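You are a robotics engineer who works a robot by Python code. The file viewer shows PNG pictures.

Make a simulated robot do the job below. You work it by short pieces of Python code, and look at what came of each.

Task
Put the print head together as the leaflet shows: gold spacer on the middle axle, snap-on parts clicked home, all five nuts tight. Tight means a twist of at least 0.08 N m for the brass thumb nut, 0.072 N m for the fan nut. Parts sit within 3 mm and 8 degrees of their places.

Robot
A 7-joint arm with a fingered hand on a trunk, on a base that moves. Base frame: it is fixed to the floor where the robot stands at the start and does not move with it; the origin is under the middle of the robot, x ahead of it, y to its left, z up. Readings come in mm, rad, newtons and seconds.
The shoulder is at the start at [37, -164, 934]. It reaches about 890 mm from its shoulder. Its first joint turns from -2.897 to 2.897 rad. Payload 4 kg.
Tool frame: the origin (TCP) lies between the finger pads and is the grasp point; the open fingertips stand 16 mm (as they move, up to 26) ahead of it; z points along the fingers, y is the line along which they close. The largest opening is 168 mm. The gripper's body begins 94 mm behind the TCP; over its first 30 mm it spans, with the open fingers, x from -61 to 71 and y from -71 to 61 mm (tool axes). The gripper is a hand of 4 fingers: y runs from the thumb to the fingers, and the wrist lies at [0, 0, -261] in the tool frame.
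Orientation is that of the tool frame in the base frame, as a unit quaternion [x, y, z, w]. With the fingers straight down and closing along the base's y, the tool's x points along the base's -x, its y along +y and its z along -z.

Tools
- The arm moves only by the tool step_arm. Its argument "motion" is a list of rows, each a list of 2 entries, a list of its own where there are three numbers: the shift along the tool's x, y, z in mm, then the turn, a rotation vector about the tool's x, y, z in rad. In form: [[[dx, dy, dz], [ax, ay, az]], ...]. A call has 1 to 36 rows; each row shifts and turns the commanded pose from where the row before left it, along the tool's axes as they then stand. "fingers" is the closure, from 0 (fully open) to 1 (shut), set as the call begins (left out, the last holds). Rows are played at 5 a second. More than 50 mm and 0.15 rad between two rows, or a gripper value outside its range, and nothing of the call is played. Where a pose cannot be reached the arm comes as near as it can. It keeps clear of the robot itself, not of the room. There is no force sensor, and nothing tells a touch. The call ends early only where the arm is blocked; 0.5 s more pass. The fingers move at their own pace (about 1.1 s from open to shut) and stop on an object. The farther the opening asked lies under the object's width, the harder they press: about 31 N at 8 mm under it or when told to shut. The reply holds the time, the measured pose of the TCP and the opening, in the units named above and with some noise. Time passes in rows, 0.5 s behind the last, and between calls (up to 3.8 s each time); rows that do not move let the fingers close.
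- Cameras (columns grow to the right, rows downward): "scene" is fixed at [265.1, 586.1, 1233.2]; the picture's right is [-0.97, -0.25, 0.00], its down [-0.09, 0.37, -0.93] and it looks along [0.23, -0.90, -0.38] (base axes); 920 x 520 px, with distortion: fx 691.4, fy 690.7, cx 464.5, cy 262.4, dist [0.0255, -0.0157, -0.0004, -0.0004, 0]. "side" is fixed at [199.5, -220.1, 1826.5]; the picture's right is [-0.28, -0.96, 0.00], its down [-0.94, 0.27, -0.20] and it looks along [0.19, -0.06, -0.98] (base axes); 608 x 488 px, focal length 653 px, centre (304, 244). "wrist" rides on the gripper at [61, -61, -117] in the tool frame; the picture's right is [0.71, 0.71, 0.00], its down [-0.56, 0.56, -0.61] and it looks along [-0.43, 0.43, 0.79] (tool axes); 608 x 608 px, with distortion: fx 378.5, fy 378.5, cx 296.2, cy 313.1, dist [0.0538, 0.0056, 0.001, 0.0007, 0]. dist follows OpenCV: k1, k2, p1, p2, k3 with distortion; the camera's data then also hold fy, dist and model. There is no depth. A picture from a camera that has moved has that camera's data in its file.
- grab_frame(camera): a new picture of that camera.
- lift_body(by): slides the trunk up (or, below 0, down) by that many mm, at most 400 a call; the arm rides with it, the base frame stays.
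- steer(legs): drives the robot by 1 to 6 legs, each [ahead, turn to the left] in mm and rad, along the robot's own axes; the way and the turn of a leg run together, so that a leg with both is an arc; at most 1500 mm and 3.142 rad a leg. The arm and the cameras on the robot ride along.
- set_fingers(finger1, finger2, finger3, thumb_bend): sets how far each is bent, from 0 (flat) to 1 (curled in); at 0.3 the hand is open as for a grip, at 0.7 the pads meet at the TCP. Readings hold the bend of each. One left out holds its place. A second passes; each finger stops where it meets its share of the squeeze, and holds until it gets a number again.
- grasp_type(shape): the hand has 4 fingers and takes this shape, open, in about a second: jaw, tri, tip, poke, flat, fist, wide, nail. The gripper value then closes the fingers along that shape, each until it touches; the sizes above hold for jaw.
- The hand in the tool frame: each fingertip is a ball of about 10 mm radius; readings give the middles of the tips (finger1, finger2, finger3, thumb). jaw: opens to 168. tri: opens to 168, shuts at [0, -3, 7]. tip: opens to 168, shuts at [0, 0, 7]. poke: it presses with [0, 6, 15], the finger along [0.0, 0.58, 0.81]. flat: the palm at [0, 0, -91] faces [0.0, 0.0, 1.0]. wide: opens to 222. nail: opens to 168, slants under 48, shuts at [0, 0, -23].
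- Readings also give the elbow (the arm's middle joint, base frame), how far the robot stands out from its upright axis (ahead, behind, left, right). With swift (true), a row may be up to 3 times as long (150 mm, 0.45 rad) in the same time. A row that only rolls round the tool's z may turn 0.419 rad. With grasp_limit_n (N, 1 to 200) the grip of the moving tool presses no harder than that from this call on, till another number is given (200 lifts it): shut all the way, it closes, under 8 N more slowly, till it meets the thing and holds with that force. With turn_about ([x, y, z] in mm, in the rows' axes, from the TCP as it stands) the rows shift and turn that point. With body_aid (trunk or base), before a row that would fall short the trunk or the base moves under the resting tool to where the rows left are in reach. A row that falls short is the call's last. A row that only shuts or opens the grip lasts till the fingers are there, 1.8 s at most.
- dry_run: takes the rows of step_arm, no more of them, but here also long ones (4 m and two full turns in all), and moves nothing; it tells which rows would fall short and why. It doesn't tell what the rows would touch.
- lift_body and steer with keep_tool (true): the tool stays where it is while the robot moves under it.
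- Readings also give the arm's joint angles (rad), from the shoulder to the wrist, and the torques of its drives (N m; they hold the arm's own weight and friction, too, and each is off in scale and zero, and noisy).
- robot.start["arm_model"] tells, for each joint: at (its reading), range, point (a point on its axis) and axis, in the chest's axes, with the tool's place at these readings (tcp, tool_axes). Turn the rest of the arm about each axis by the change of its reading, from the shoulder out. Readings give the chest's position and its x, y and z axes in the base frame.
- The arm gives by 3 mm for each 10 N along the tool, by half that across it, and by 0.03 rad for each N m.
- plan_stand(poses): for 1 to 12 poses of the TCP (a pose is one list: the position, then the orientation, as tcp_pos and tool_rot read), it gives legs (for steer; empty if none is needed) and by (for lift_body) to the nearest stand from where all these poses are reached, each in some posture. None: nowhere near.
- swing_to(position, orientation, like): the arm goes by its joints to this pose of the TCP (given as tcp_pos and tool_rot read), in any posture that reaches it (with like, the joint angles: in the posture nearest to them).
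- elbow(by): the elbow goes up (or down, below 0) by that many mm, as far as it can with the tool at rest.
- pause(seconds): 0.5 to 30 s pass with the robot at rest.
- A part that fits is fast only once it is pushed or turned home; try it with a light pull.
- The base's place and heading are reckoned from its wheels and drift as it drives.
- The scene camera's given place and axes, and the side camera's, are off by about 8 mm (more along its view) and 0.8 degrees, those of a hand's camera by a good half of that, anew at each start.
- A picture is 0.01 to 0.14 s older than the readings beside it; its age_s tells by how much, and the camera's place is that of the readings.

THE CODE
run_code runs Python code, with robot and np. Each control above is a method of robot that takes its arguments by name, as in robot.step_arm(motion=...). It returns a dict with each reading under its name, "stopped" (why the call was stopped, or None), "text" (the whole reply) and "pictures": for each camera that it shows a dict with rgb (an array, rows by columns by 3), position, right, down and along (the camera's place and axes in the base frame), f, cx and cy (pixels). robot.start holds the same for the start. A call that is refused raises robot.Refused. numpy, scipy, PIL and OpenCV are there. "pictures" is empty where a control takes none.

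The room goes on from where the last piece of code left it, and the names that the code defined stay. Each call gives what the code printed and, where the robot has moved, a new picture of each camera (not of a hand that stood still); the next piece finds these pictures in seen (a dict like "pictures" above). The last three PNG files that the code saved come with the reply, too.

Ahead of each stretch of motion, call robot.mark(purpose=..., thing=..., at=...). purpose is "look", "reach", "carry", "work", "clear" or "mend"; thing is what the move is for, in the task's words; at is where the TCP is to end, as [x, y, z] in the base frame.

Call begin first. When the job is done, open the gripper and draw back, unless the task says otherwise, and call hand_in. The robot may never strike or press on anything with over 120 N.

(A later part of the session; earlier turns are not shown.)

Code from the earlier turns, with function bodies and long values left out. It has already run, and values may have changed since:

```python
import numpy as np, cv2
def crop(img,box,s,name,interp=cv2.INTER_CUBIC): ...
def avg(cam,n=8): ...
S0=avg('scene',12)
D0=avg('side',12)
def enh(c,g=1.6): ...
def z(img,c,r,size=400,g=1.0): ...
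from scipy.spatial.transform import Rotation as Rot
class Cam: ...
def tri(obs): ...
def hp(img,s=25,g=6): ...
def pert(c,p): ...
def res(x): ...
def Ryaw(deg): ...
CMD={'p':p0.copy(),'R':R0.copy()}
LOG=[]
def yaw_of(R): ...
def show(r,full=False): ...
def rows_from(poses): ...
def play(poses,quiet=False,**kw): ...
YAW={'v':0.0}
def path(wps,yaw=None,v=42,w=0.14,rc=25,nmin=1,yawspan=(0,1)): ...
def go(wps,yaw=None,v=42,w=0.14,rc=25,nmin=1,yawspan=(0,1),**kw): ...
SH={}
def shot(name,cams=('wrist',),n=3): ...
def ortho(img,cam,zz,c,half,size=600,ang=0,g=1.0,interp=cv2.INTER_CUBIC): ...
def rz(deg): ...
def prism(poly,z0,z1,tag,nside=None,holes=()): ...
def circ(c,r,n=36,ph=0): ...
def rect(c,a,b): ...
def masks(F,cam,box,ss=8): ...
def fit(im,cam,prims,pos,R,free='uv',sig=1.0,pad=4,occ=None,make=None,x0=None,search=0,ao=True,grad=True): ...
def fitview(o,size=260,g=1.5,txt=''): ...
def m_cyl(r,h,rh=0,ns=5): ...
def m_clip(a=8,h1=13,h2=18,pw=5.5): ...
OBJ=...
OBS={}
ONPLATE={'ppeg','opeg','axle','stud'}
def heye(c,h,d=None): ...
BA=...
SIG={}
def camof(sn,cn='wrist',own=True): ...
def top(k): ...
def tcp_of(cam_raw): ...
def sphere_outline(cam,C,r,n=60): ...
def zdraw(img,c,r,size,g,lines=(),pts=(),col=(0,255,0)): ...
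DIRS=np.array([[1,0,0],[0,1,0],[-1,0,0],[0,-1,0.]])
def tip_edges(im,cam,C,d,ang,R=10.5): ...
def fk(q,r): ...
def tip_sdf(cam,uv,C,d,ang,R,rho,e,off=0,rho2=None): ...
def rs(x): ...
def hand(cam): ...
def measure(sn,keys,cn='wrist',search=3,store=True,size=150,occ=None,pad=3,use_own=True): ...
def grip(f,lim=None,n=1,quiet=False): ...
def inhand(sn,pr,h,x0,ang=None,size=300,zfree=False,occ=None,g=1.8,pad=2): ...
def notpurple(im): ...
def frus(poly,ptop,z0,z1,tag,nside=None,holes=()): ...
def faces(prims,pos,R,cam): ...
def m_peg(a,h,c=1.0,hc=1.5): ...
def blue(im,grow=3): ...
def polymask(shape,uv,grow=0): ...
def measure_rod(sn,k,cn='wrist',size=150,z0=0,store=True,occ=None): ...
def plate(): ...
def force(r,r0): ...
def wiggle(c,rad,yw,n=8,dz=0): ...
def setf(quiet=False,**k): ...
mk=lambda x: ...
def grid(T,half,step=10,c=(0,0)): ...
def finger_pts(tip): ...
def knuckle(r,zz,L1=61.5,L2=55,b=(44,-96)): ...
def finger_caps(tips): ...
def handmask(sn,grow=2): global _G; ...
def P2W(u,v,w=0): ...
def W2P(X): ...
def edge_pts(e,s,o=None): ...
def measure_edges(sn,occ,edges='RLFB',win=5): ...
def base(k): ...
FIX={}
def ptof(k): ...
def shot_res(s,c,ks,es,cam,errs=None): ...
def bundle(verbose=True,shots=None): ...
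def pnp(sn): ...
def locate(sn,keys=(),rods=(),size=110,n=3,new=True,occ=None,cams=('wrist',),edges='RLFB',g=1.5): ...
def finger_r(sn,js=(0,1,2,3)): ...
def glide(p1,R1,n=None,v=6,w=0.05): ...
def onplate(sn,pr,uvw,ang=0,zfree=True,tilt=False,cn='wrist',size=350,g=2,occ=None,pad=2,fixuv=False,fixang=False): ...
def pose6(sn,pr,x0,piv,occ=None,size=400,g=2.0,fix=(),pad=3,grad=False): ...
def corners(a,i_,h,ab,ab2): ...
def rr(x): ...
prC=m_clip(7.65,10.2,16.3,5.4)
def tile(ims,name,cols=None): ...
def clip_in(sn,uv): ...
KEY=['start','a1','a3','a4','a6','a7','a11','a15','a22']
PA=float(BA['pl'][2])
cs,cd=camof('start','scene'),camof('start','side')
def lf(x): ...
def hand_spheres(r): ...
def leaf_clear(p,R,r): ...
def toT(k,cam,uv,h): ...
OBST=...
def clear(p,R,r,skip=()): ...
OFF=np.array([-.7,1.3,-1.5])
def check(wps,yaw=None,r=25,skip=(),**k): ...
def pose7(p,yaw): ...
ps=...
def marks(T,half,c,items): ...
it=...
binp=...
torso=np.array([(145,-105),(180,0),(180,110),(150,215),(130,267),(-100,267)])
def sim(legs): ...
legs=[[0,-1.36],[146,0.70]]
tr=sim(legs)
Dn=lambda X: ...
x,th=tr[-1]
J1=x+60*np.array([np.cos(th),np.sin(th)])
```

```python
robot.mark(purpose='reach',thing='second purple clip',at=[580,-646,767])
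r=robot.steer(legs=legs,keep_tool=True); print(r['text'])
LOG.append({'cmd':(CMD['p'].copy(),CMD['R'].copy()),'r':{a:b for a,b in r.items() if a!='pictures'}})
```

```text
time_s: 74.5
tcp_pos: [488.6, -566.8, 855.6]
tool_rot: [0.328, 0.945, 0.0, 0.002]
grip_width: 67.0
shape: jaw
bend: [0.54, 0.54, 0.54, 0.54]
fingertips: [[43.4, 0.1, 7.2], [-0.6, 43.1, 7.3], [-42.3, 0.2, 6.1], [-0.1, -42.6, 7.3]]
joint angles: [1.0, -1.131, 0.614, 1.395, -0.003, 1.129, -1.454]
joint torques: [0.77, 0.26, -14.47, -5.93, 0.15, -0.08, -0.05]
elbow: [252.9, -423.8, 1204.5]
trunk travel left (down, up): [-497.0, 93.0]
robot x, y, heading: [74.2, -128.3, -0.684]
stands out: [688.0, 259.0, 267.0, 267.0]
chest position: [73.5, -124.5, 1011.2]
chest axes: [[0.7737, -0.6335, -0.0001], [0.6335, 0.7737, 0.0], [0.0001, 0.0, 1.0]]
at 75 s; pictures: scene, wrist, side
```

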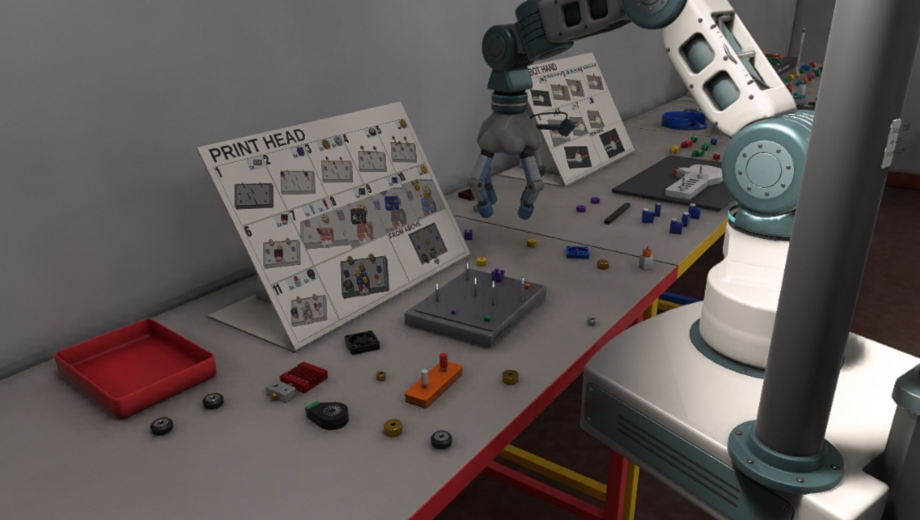

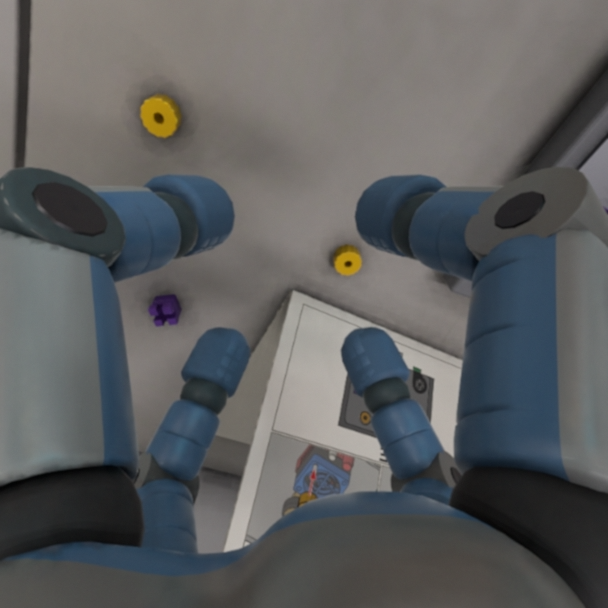

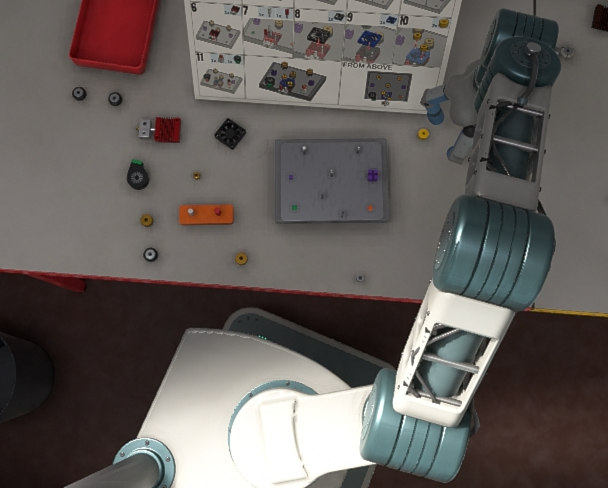

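```python
ODO={'x':np.zeros(3),'c':np.array([480.,-400,0]),'shots':[]}
def apply_odo(sn):
    w=SH[sn]['wrist']; raw=w.setdefault('raw',{k:np.array(w[k]) for k in ('position','right','down','along')}); Q=rz(np.degrees(ODO['x'][2]))
    w['position']=ODO['c']+Q@(raw['position']-ODO['c'])+[ODO['x'][0],ODO['x'][1],0]
    for k in ('right','down','along'): w[k]=Q@raw[k]
def shot(name,cams=('wrist',),n=3):
    SH[name]={c:avg(c,n) for c in cams}; SH[name]['log']=LOG[-1]
    if name not in ODO['shots']: ODO['shots'].append(name)
    apply_odo(name); return SH[name]
def refit_odo(shots=None,verbose=True):
    shots=[s for s in (shots or ODO['shots']) if s in BA['d']]; A=[];y=[]
    for s in shots:
        t=Cam(SH[s]['wrist']).t-ODO['c']; d=BA['d'][s]; A+=[[1,0,-t[1]],[0,1,t[0]],[0,0,300]]; y+=[d[3],d[4],300*d[2]]
    dx=np.linalg.lstsq(np.array(A,float),np.array(y),rcond=None)[0]; ODO['x']=ODO['x']+dx
    for s in ODO['shots']:
        c0=camof(s); apply_odo(s)
        if s in BA['d']: c1=camof(s,own=False); BA['d'][s]=np.r_[Rot.from_matrix(c0.R@c1.R.T).as_rotvec(),c0.t-c1.t]
    if verbose: print('odo',ODO['x']*[1,1,1e3])
locate('b1',['yn1','yn2','clipB'],[],edges='',new=False); OBS[('b1','wrist','#leafR')]=np.array([295.5,291.3]); SIG[('b1','wrist','#leafR')]=1
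KEY.append('b1'); bundle(shots=KEY)
ST,SR=4,.008
p,R,V=locate('b2',['yn1','yn2','clipB'],[],edges='',n=4); refit_odo(); ST,SR=.7,.0012; pnp('b2')
p,R=hand(camof('b2')); YAW['v']=yaw_of(R); CMD['p']=p-OFF; CMD['R']=Ryaw(YAW['v']); print(p,YAW['v'],R[:,2]); tile(V,'a.png')
im=SH['b2']['wrist']; o=fit(im,camof('b2'),prC,base('clipB'),rz(-74.5),make=lambda x:(prC,[x[0],x[1],BA['zt']],rz(x[2])),x0=([*base('clipB')[:2],-74.5],[.2,.2,1]),ao=False); print(o['x'],base('clipB'))
for ya in (-74.5,): print([clear(base('clipB')+[0,0,h],Ryaw(ya),25,['clipB']) for h in (19,40,60)])
def dry(wps,yaw=None,**k):
    poses,_=path(wps,yaw,**k); t=robot.dry_run(motion=rows_from(poses)[:36])['text']; return t.split('\n')[0]
hv=base('clipB')+[-5,-12,58]-OFF
wp=[[520,-650,850],hv]; print(check(wp,-74.5,43,['clipB'],rc=50),check(wp,-74.5,28,['clipB'],rc=50),dry(wp+[base('clipB')+[0,0,20]],-74.5))
```

```text
b1 hand [ 487.87 -565.46  855.91] +- [0.21 0.18 0.38] off [-47.13 106.54  -4.09] yaw -38.83 rot err [  1.69  -2.61 334.61] d [-0.3   0.01 -0.33]
    {'yn1': [-0.1, 0.0], 'yn2': [-0.3, -0.1], 'clipB': [0.9, -0.2]}
cost 49.6 n 89 he [-10.23   3.75   0.79   0.37  -1.46   1.09] +- [1.03 1.13 1.17 0.75 0.81 0.3 ]
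zt 748.47 zp 773.00 pl [ 494.09 -350.78  -15.72] {'ppeg': 6.7, 'opeg': 7.0, 'ynut': 10.5, 'bnut': 9.8, 'wheel': 10.0, 'clip': 16.6, 'gsp': 8.4, 'gold': 8.5, 'axle': 30.0, 'stud': 42.0, 'R': 84.8, 'L': -85.0, 'F': -77.0, 'B': 58.5}
worst [(('a4', 'wrist', 'yn1'), [-1.3, -0.5]), (('a1', 'wrist', 'st2@0'), [1.1, 0.1]), (('start', 'wrist', 'F'), [0.9, 0.2])]
b2 hand [ 488.41 -565.14  855.95] +- [0.46 0.56 0.54] off [-46.59 106.86  -4.05] yaw -38.17 rot err [  1.67  -4.7  346.03] d [ 1.13  1.41 -0.15]
    {'yn1': [-0.0, 0.1], 'yn2': [-0.0, -0.0], 'clipB': [0.1, -0.0]}
odo [0.74 1.58 2.19]
[ 488.37 -564.87  855.87] -38.17380089748134 [ 0. -0. -1.]
[ 580.14 -647.27  -75.12] [ 579.73 -647.07  748.47]
[[(11.7, 'leaflet'), (63.6, 'yn2'), (64.9, 'yn1')], [(17.7, 'leaflet'), (77.2, 'yn2'), (78.3, 'yn1')], [(24.7, 'leaflet'), (87.0, 'yn2'), (90.5, 'yn1')]]
[(24.0, 'leaflet'), (68.9, 'yn2'), (77.2, 'yn1')] [(31.4, 'leaflet'), (74.4, 'yn2'), (78.7, 'yn1')] every row is in reach
at 75 s; pictures: scene, wrist, side, a.png
```

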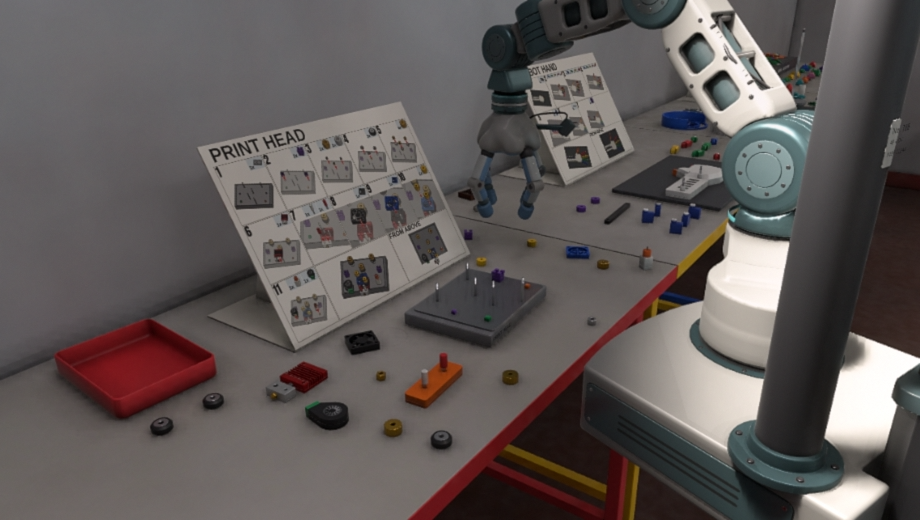

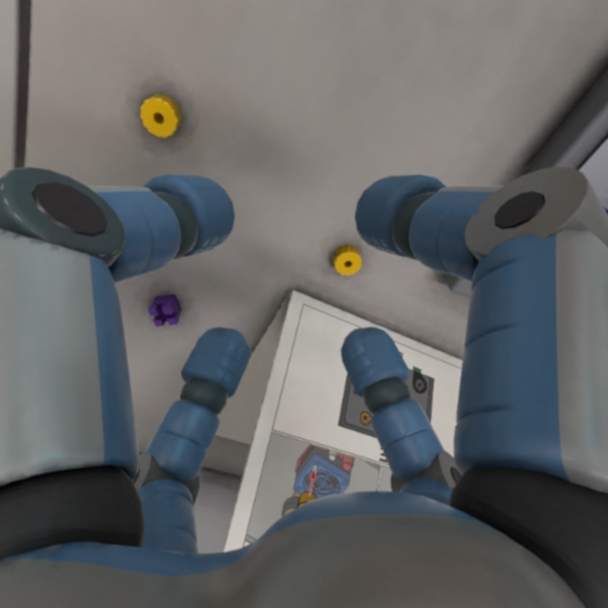

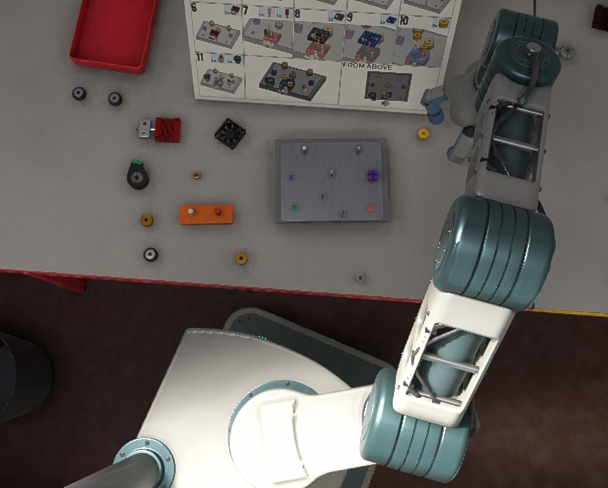

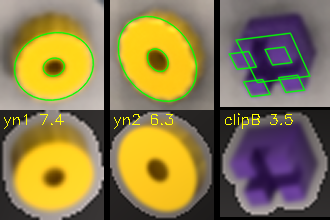

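```python
def short(r): return 'out of reach' in r['text'] or 'short by' in r['text'] or bool(r['stopped'])
def show(r,full=False):
    q=r['joint angles']; t=np.array(r['fingertips'])
    print('t',r['time_s'],'tcp-cmd',np.array(r['tcp_pos'])-CMD['p'],'w',r['grip_width'],'tips r',(t*DIRS).sum(1),'z',t[:,2],'q',np.round(q,2).tolist(),'tau',r['joint torques'])
    if full or short(r): print('!!',r['text'])
def play(poses,quiet=False,**kw):
    r=robot.step_arm(motion=rows_from(poses),**kw)
    CMD['p'],CMD['R']=np.array(poses[-1][0],float),poses[-1][1]
    LOG.append({'cmd':(CMD['p'].copy(),CMD['R'].copy()),'r':{k:v for k,v in r.items() if k!='pictures'}})
    if not quiet or short(r): show(r)
    if short(r): raise RuntimeError('move fell short')
    return r
r=go([[515,-640,850],[552,-660,835]],-75,rc=50,fingers=0.62)
p,R,V=locate('b3',['yn1','yn2','clipB'],[],edges='',n=4)
crop(enh(SH['b3']['wrist']['f32'],1.5),(80,160,520,560),2.5,'a.png',cv2.INTER_LANCZOS4)
```

```text
t 76.4 tcp-cmd [-2.4 -1.6 -0.8] w 64.5 tips r [41.5 40.3 41.2 41.1] z [6.1 7.5 7.3 6.2] q [0.66, -0.63, 0.94, 0.91, -0.02, 1.29, -0.95] tau [0.74, -0.55, -17.48, -6.0, -0.07, -0.11, 0.02]
b3 hand [ 550.57 -658.81  833.29] +- [0.4  0.24 0.61] off [-1.43  1.19 -1.71] yaw -75.11 rot err [ 3.11 -8.1  -1.85] d [-0.93  0.29 -0.59]
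    {'clipB': [-0.0, -0.2]}
at 76 s; pictures: scene, wrist, side, a.png
```

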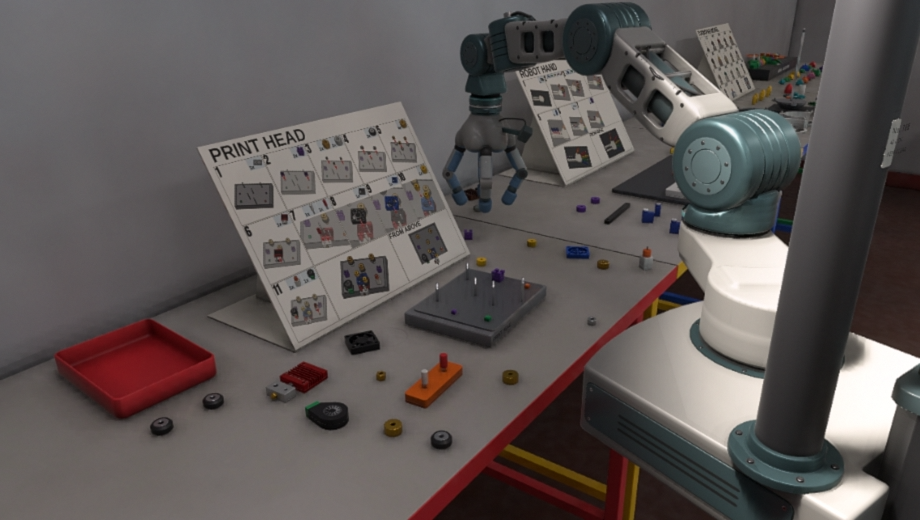

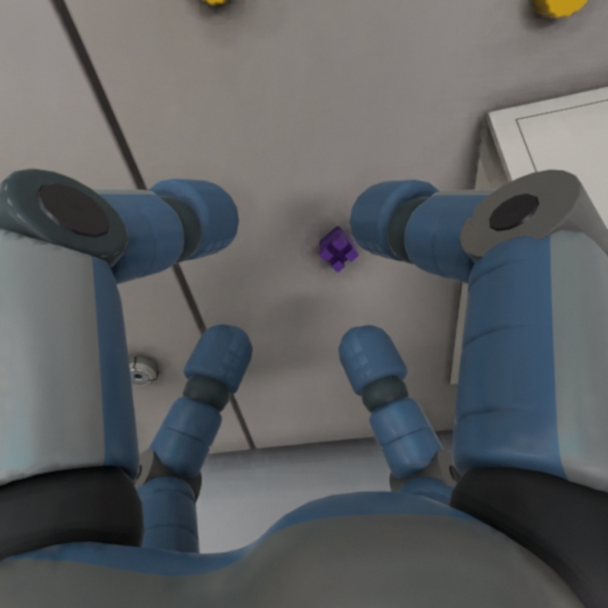

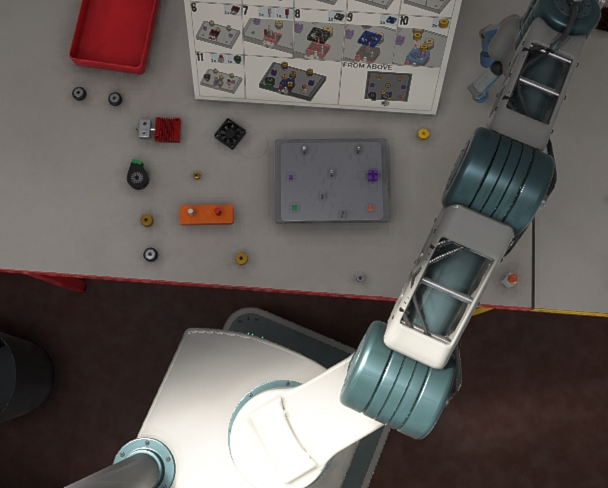

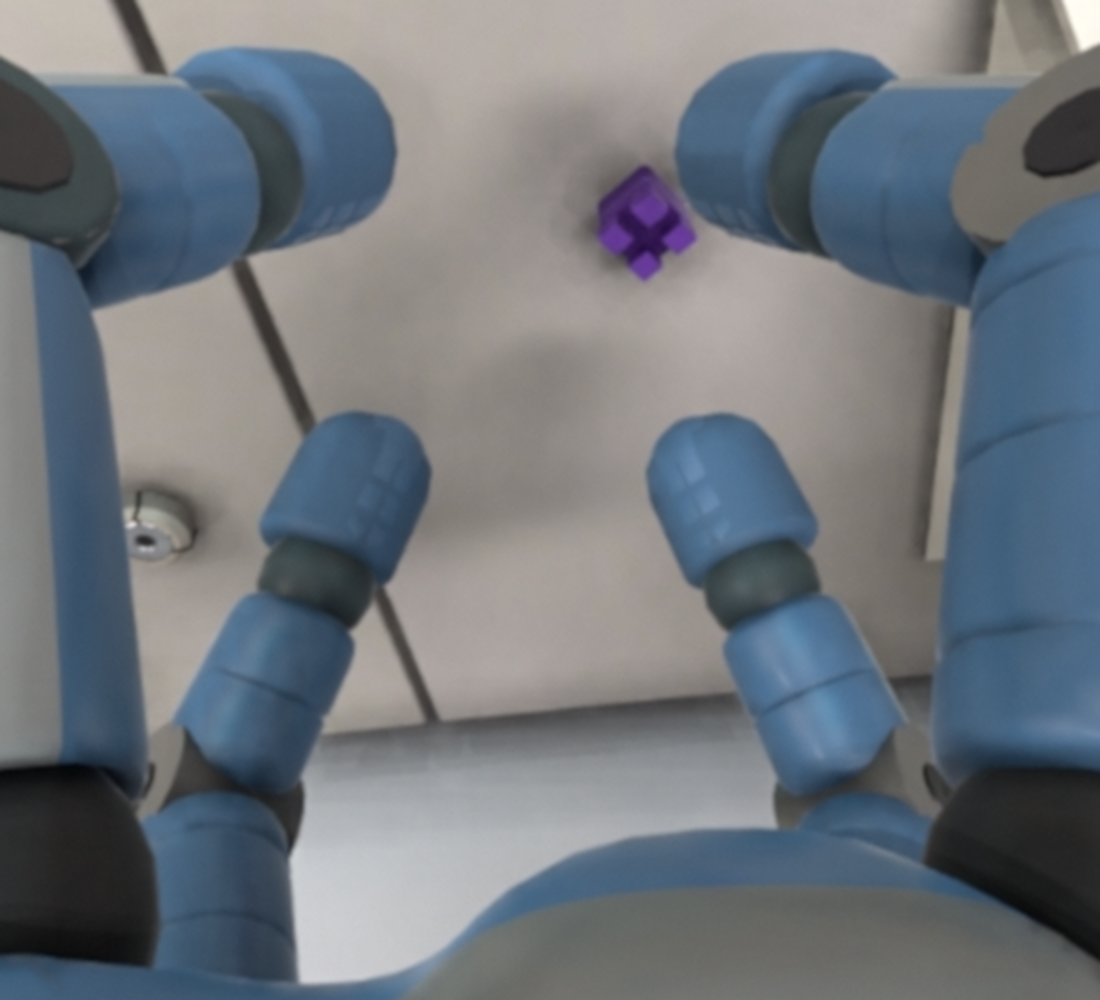

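```python
CMD['R']=Rot.from_rotvec([.002,-.006,0]).as_matrix()@CMD['R']
def seen_at(sn,pr,k,ang=None,h=None,size=250,g=1.8,occ=None,grad=True):
    "where a part lying on the table is, by this picture alone"
    im=SH[sn]['wrist']; cam=camof(sn); b=base(k); n=2 if ang is None else 3
    mk=lambda x:(pr,[x[0],x[1],b[2]],rz(x[2] if n==3 else 0)); xs=[b[0],b[1],ang][:n]
    o=fit(im,cam,*mk(xs),make=mk,x0=(xs,[.15,.15,.8][:n]),ao=False,occ=handmask(sn,1) if occ is None else occ,pad=3,grad=grad); X=np.r_[o['x'][:2],b[2]]; p,R=hand(cam)
    print(sn,k,'at',X,'moved',(X-b)[:2],'yaw',o['x'][2] if n==3 else None,'in hand',(X-p)@R,'rms %.1f'%o['rms']); return X,(o['x'][2] if n==3 else 0),fitview(o,size,g,k)
X,an,v=seen_at('b3',prC,'clipB',-75)
off=p-CMD['p']; t=X+[0,0,19.6]-off
r=go([t+[-2,-2,32],t],an,v=18,rc=20,fingers=0.83)
p,R,V=locate('b4',['yn1','yn2'],[],edges='',n=3); X,an,v2=seen_at('b4',prC,'clipB',an,occ=blue(SH['b4']['wrist'],2)); tile([v,v2],'a.png')
```

```text
b3 clipB at [ 580.05 -647.19  748.47] moved [ 0.32 -0.12] yaw -75.39915113539118 in hand [ 3.57 30.74 85.09] rms 5.1
t 78.0 tcp-cmd [-1.58 -2.82 -0.68] w 27.6 tips r [24.  22.8 22.6 23.4] z [6.9 7.3 7.1 6.7] q [0.61, -0.63, 1.1, 0.84, 0.0, 1.2, -0.92] tau [1.07, -0.38, -18.24, -5.85, -0.02, -0.11, 0.01]
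b4 hand [ 582.84 -646.83  767.45] +- [0.72 0.72 0.71] off [ 1.36  1.56 -2.33] yaw -75.56 rot err [ 2.12  2.16 -2.8 ] d [0. 0. 0.]
    {}
b4 clipB at [ 582.13 -647.14  748.47] moved [ 2.4  -0.08] yaw -76.01030235227422 in hand [-0.18 -0.73 18.98] rms 3.5
at 78 s; pictures: scene, wrist, side, a.png
```

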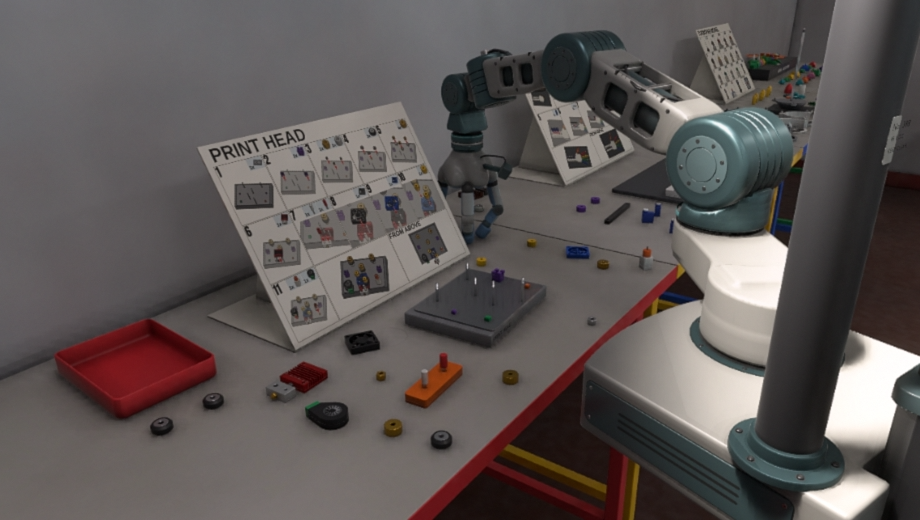

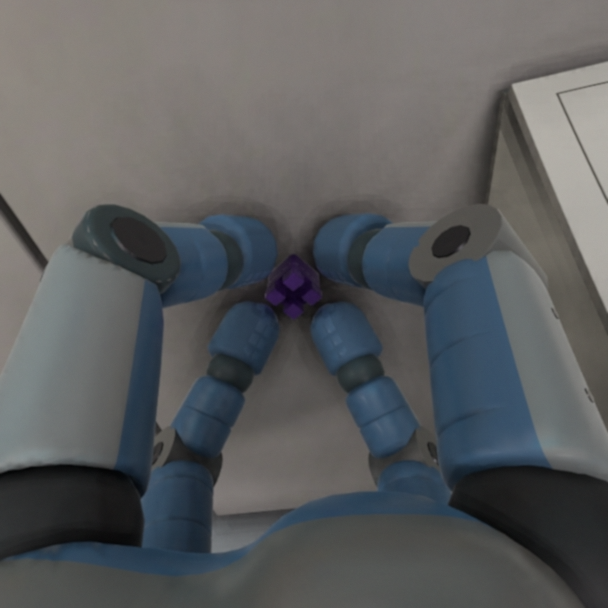

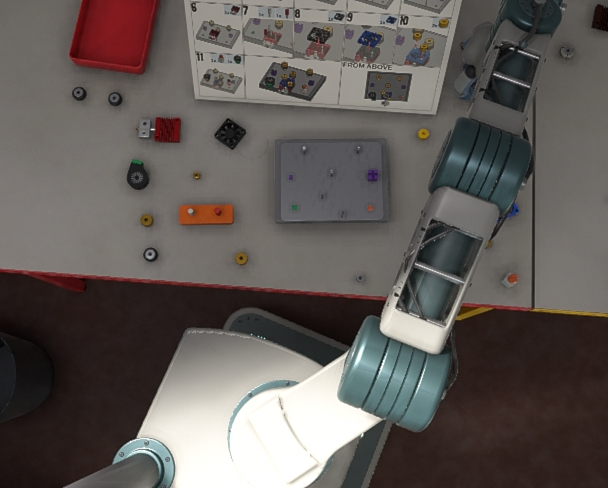

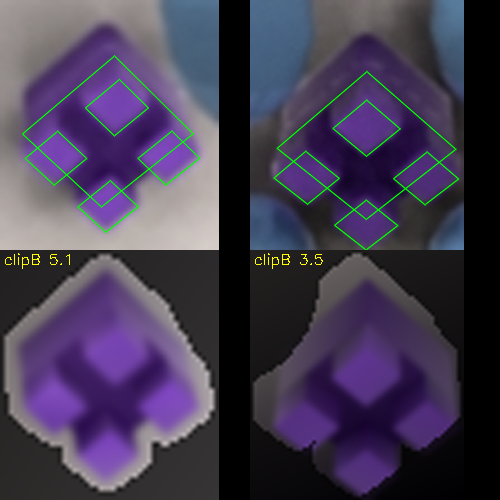

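```python
def cw(w): return 1-w/168.
r=grip(cw(12.5),30); OBST.pop('clipB'); shot('b5',n=2)
hv=top('purpL')+[0,0,19+22]-OFF
wp=[CMD['p']+[-3,-3,45],[500,-590,852],[490,-330,852],hv]; print(check(wp,PA,17,rc=40,yawspan=(.15,.8)))
robot.mark(purpose='carry',thing='second purple clip',at=[509,-284,793])
r=go(wp,PA,rc=40,yawspan=(.15,.8))
LM=['orange','green','purpL']; RODS=['st1','st2','axM','axL','axR']
p,R,V=locate('b6',LM+['fan'][:0],RODS,n=3); print('peg top in hand',(top('purpL')-p)@R)
for sn in ('b5','b6'): y,b,v=pose6(sn,prC,[0,0,8.3,0,0,0],10.7,fix=(2,3,4),occ=blue(SH[sn]['wrist'],1)); V.append(v)
tile(V[-2:]+[z(SH['b6']['wrist'],(295,272),50,700,2.2)]+V[:-2],'a.png')
```

```text
t 79.3 tcp-cmd [-1.38 -2.82 -1.08] w 16.7 tips r [14.1 15.  14.2 15.2] z [5.4 5.7 4.5 5.2] q [0.61, -0.63, 1.1, 0.84, 0.0, 1.2, -0.92] tau [0.52, 0.05, -18.08, -6.01, 0.04, -0.04, -0.01]
[(12.1, 'st1'), (14.8, 'leaflet'), (17.7, 'axL'), (20.7, 'axM')]
t 82.7 tcp-cmd [-0.11 -1.5  -3.16] w 16.3 tips r [14.1 15.  14.2 15.2] z [5.4 5.7 4.5 5.2] q [0.91, -1.7, 0.47, 1.77, 0.0, 0.9, -1.19] tau [0.55, 0.54, -12.56, -5.63, -0.02, -0.13, -0.04]
b6 hand [ 510.18 -284.76  818.66] +- [0.06 0.08 0.2 ] off [-0.13  1.05 -3.5 ] yaw -15.86 rot err [-0.56  1.95 -2.35] d [-0.71  0.44 -1.47]
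    {'green': [-0.3, 0.2], 'purpL': [0.3, -0.2], 'st1@0': [0.2, -0.1], 'axM@0': [0.1, -0.3], 'L': [0.1, 0.0], 'F': [-0.0, 0.0]}
peg top in hand [ 0.55  0.13 39.  ]
b5 pivot [-0.97  0.64  8.3 ] rot [0.   0.   0.39] base [-0.97  0.64 19.  ] rms 3.7
b6 pivot [-0.88  0.55  8.3 ] rot [ 0.    0.   -1.84] base [-0.88  0.55 19.  ] rms 4.3
at 83 s; pictures: scene, wrist, side, a.png
```

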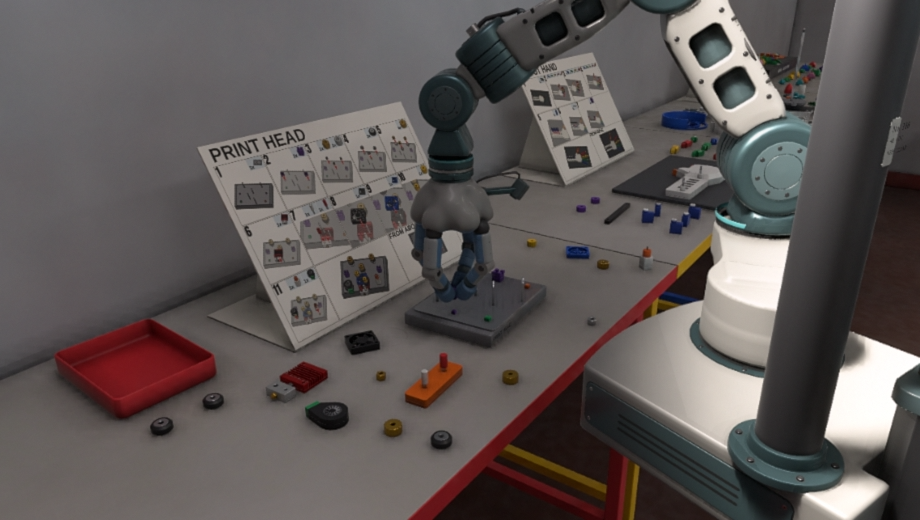

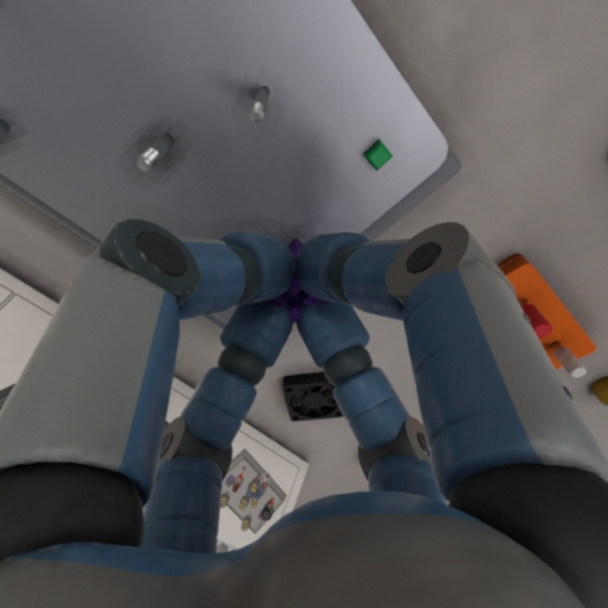

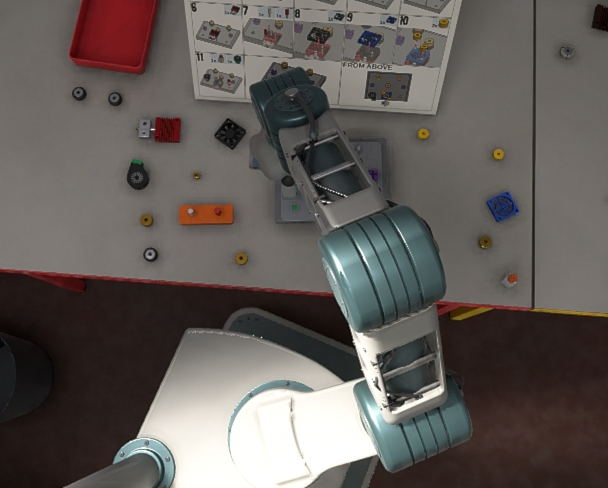

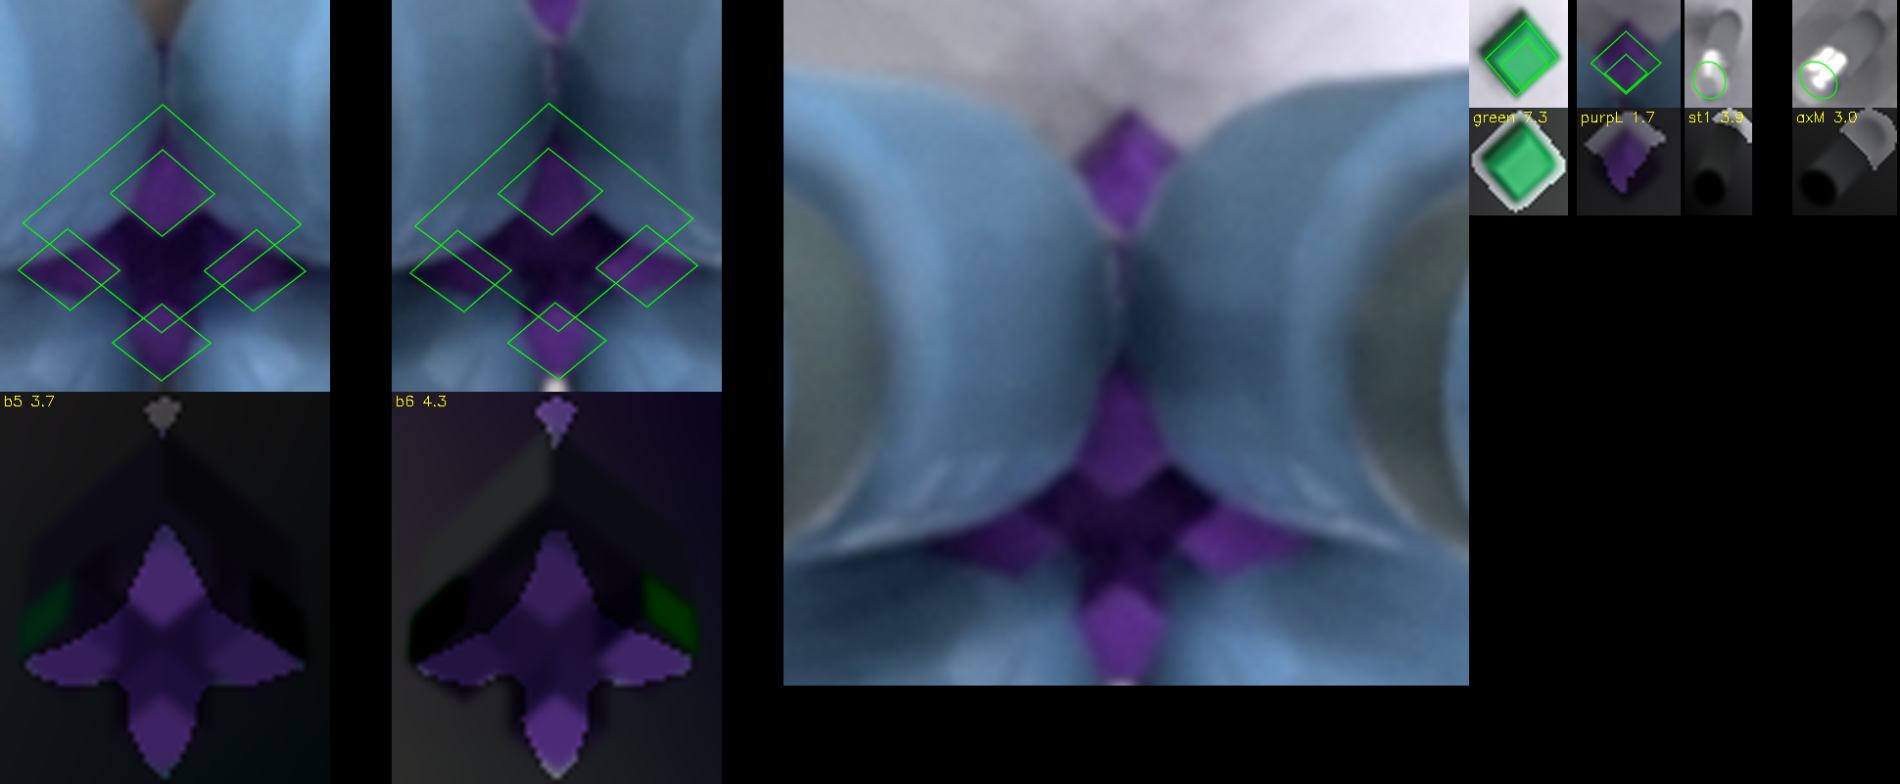

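```python
refit_odo(['b2','b6'])
def nudge(X,b,sn,dz=0,hand_pose=None):
    "command shift that brings the point b of the hand to X"
    p,R=hand_pose or hand(camof(sn)); return np.array(X)-(p+R@np.array(b,float))+[0,0,dz]
b=np.array([-.15,-.15,17.4]); d=nudge(top('purpL'),b,'b6',1.2)
r=go([CMD['p']+d*[1,1,.6],CMD['p']+d],v=8,rc=5); r0=r
p,R,V=locate('b7',LM,RODS,n=3); d=nudge(top('purpL'),b,'b7'); print('to go',d)
robot.mark(purpose='work',thing='second purple clip',at=[509,-284,792]); c=CMD['p'].copy()
if np.linalg.norm(d[:2])<1.5:
    r=play([(c+d*[1,1,0],CMD['R'])]+[(c+d+[0,0,-k],CMD['R']) for k in (0,2,3.8,5.2)]); print('F',force(r,r0))
    p,R,V=locate('b8',LM,RODS,n=3); print('clip base in plate frame',W2P(p+R@b)); clip_in('b8',(-68,-3))
    tile([z(SH[k]['wrist'],(295,282),45,500,2.3) for k in ('b7','b8')],'a.png')
```

```text
odo [0.33 2.11 2.54]
t 83.8 tcp-cmd [ 0.42 -2.84 -0.37] w 16.3 tips r [14.1 15.  14.2 15.2] z [5.4 5.7 4.5 5.2] q [0.91, -1.7, 0.51, 1.79, 0.0, 0.85, -1.18] tau [1.02, -0.09, -13.12, -5.04, 0.08, -0.1, -0.04]
b7 hand [ 510.3  -284.38  799.5 ] +- [0.05 0.07 0.17] off [ 0.62  0.97 -2.27] yaw -15.99 rot err [-0.47  3.37 -4.63] d [-0.08 -0.34  0.17]
    {'green': [-0.2, 0.3], 'st1@0': [-0.7, 0.0], 'axM@0': [-0.7, 0.7], 'L': [-0.3, 0.0], 'F': [-0.1, 0.1], 'B': [0.6, 0.1]}
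to go [-0.73  0.07 -2.43]
t 85.1 tcp-cmd [ 0.36 -1.72 -1.53] w 16.3 tips r [14.1 15.  14.2 15.2] z [5.4 5.7 4.5 5.2] q [0.91, -1.7, 0.52, 1.8, 0.0, 0.82, -1.19] tau [0.94, 0.02, -12.07, -4.54, 0.27, -0.28, -0.04]
F [-0.66  0.21  3.09]
b8 hand [ 509.09 -284.97  791.42] +- [0.06 0.07 0.15] off [ 0.15  0.31 -2.72] yaw -15.83 rot err [ 0.18  1.59 -1.77] d [ 0.63 -0.41 -1.27]
    {'green': [-0.0, 1.4], 'purpL': [1.1, -3.4], 'st1@0': [-0.7, 0.8], 'axM@0': [-0.8, 1.0], 'F': [-0.0, 0.1], 'B': [0.1, 0.1]}
clip base in plate frame [-67.25  -3.27   1.01]
b8 pivot [-0.42  0.6   7.69] rot [ 0.  0. -1.] base [-0.42  0.6  18.39] rms 3.0
   clip base height over plate 0.02
at 85 s; pictures: scene, wrist, side, a.png
```

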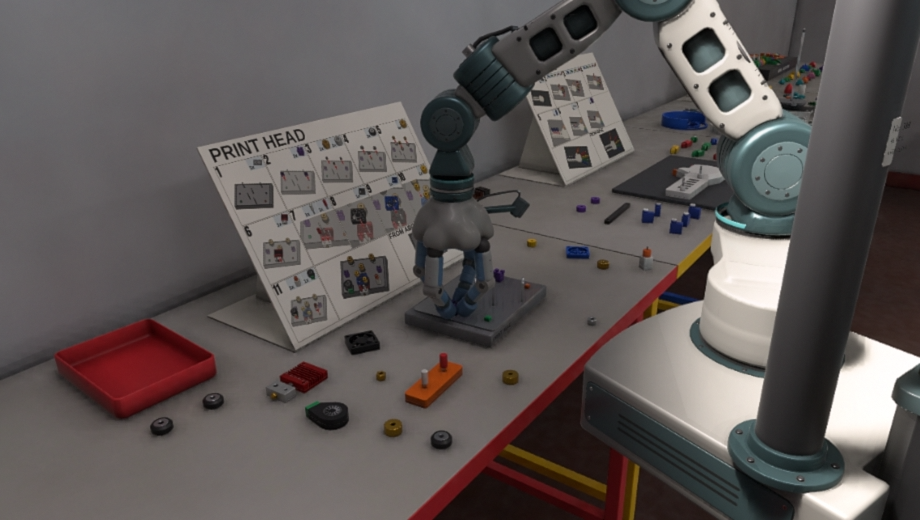

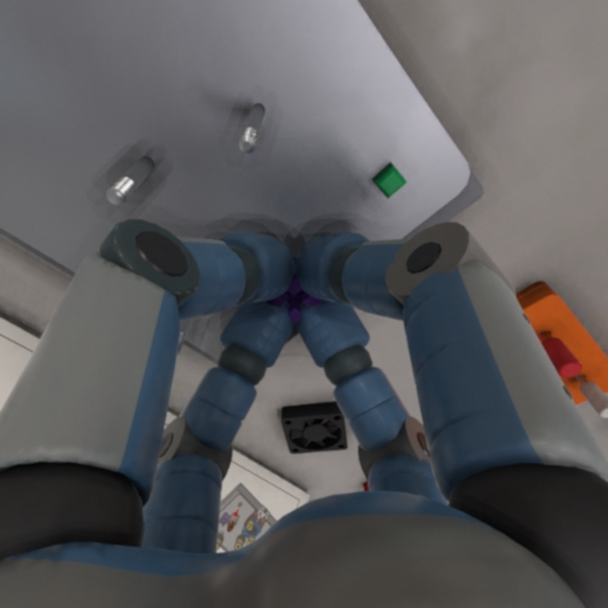

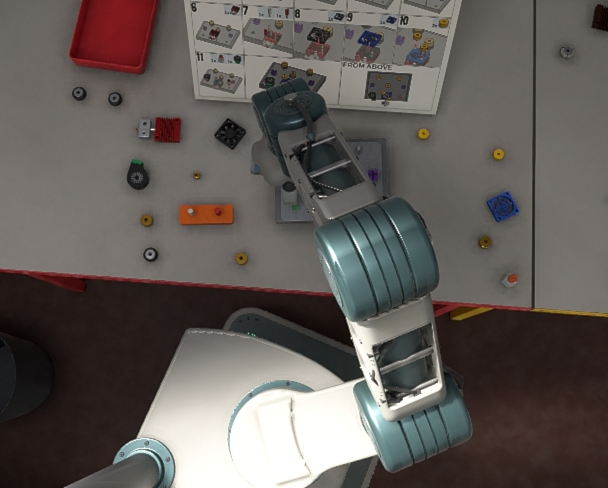

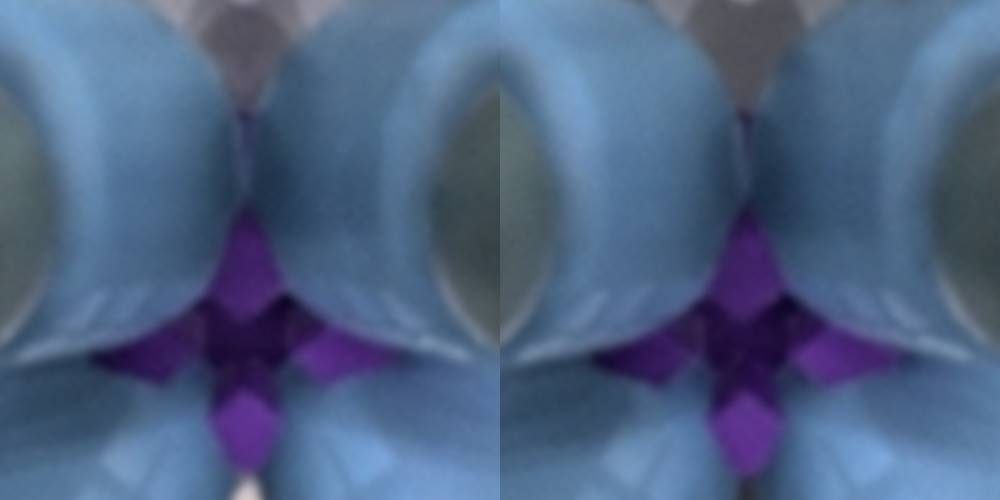

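```python
LM=['orange','green']; c=CMD['p'].copy(); r0=SH['b7']['log']['r']
r=play([(c+[0,0,-k],CMD['R']) for k in (0,2,5,8,10.5,12)],fingers=1.0,grasp_limit_n=25); print('F',force(r,r0))
p,R,V=locate('b9',LM,RODS,n=2); clip_in('b9',(-68,-3))
r=play([(c+[0,0,k],CMD['R']) for k in (-8,-3,0,1.5,2.5)]); print('F',force(r,r0))
p,R,V=locate('b10',LM,RODS,n=2); clip_in('b10',(-68,-3))
```

```text
t 86.5 tcp-cmd [-0.64 -2.12  9.87] w 16.9 tips r [14.4 15.  14.4 14.3] z [4.6 5.7 5.  4.9] q [0.9, -1.7, 0.53, 1.8, 0.0, 0.81, -1.18] tau [-0.32, -0.06, -3.47, -0.76, -0.09, -1.24, 0.01]
F [-4.81 -1.14 27.16]
b9 hand [ 508.81 -284.52  789.27] +- [0.06 0.07 0.16] off [-0.13  0.77  7.14] yaw -15.86 rot err [ 1.26  0.9  -2.38] d [-0.26  0.06 -1.21]
    {'green': [-0.2, 1.0], 'st1@0': [-0.4, 0.4], 'axM@0': [-0.7, 0.8], 'F': [-0.1, 0.1], 'B': [0.3, 0.1]}
b9 pivot [-0.81  0.21  6.51] rot [ 0.  0. -1.] base [-0.81  0.21 17.21] rms 2.8
   clip base height over plate -0.94
t 87.7 tcp-cmd [-0.84 -1.32 -4.13] w 16.7 tips r [14.4 15.  14.4 14.3] z [4.6 5.7 5.  4.9] q [0.9, -1.69, 0.52, 1.8, 0.0, 0.82, -1.18] tau [-0.19, 0.12, -16.58, -7.65, -0.01, -0.46, 0.02]
F [-2.26 -0.93 -7.33]
b10 hand [ 509.02 -284.6   791.06] +- [0.06 0.08 0.16] off [ 0.08  0.68 -5.57] yaw -15.95 rot err [-1.07  5.46 -3.9 ] d [ 1.22 -0.53 -0.88]
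    {'green': [-0.2, 0.8], 'st1@0': [-1.1, 0.7], 'axM@0': [-0.8, 1.0], 'F': [-0.1, 0.1], 'B': [0.3, 0.0]}
b10 pivot [-0.65  0.3   8.21] rot [ 0.  0. -1.] base [-0.65  0.3  18.91] rms 2.4
   clip base height over plate -0.85
at 88 s; pictures: scene, wrist, side
```

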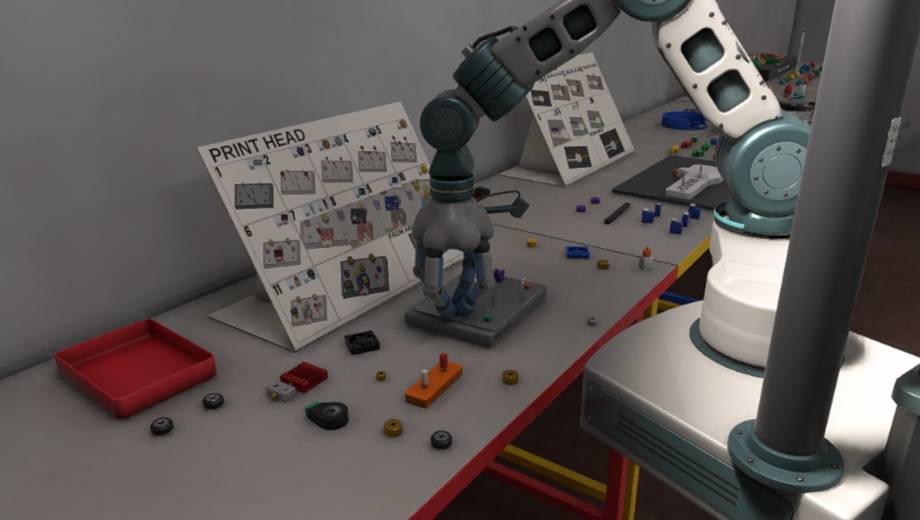

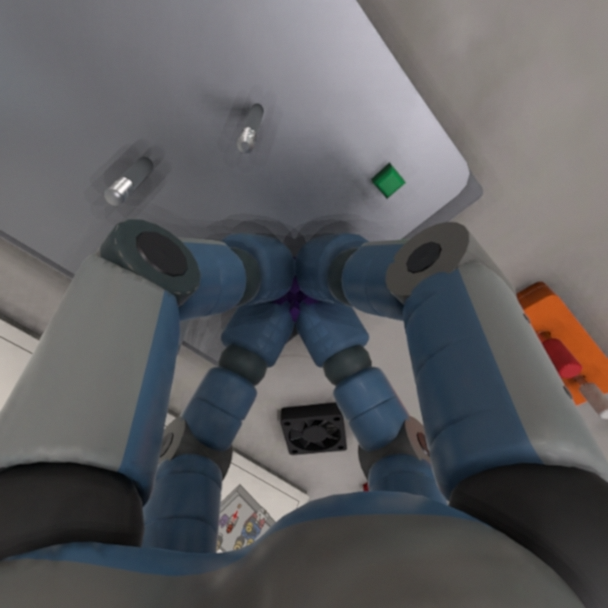

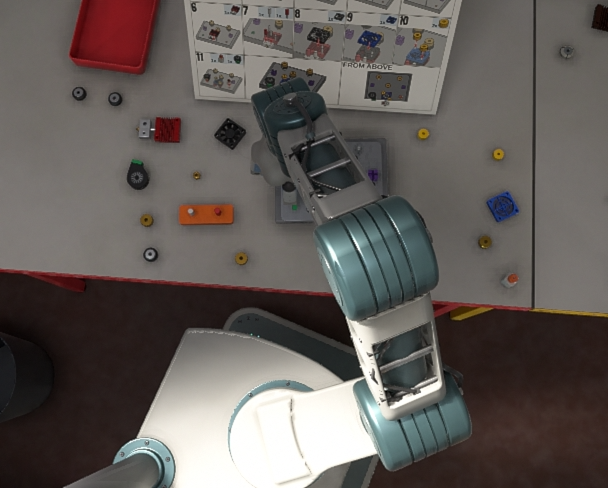

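```python
OBST['purpL']=(11,17); OBJ['cR']=['clip',PA]; OBJ['cL']=['clip',PA]; FIX['cR']=(68,-3); FIX['cL']=(-68,-3); ONPLATE.add('clip_')
robot.mark(purpose='clear',thing='second purple clip',at=[509,-284,850])
r=grip(0.78)
wp=[CMD['p']+[0,0,70],[545,-150,935]]; print(check([CMD['p']+[0,0,70]],None,28),[clear(np.array(q,float),Ryaw(-25),94) for q in ([509,-284,860],[527,-217,900],[545,-150,935])])
robot.mark(purpose='look',thing='second grey spacer',at=[545,-150,935])
r=go([CMD['p']+[0,0,45]],v=25,quiet=True)
r=go([[520,-235,900],[545,-150,935]],-24,rc=50,fingers=0.1,nmin=6)
s=shot('c1',n=4); crop(enh(s['wrist']['f32'],1.4),(0,0,608,608),2,'a.png',cv2.INTER_LANCZOS4)
```

```text
t 88.7 tcp-cmd [ 0.66 -0.92  0.17] w 39.1 tips r [28.8 26.6 27.2 28.2] z [6.1 6.  6.  6.2] q [0.9, -1.69, 0.52, 1.8, 0.0, 0.83, -1.18] tau [0.64, -0.01, -12.54, -4.87, 0.1, -0.04, 0.0]
[(6.3, 'plate'), (6.4, 'purpL'), (7.1, 'green'), (9.3, 'axL')] [[(46.3, 'st1'), (47.1, 'axM'), (51.2, 'st2')], [(72.1, 'st1'), (89.6, 'axM'), (95.0, 'purpL')], [(128.5, 'leaflet'), (133.1, 'purpL'), (134.0, 'white')]]
t 91.2 tcp-cmd [ 1.1 -1.  -0.7] w 152.8 tips r [85.2 84.9 84.7 85.2] z [6.  7.1 6.6 7.2] q [0.55, -1.67, 0.36, 1.5, 0.0, 1.28, -0.73] tau [0.38, -0.03, -12.14, -6.39, 0.14, 0.0, -0.04]
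at 91 s; pictures: scene, wrist, side, a.png
```

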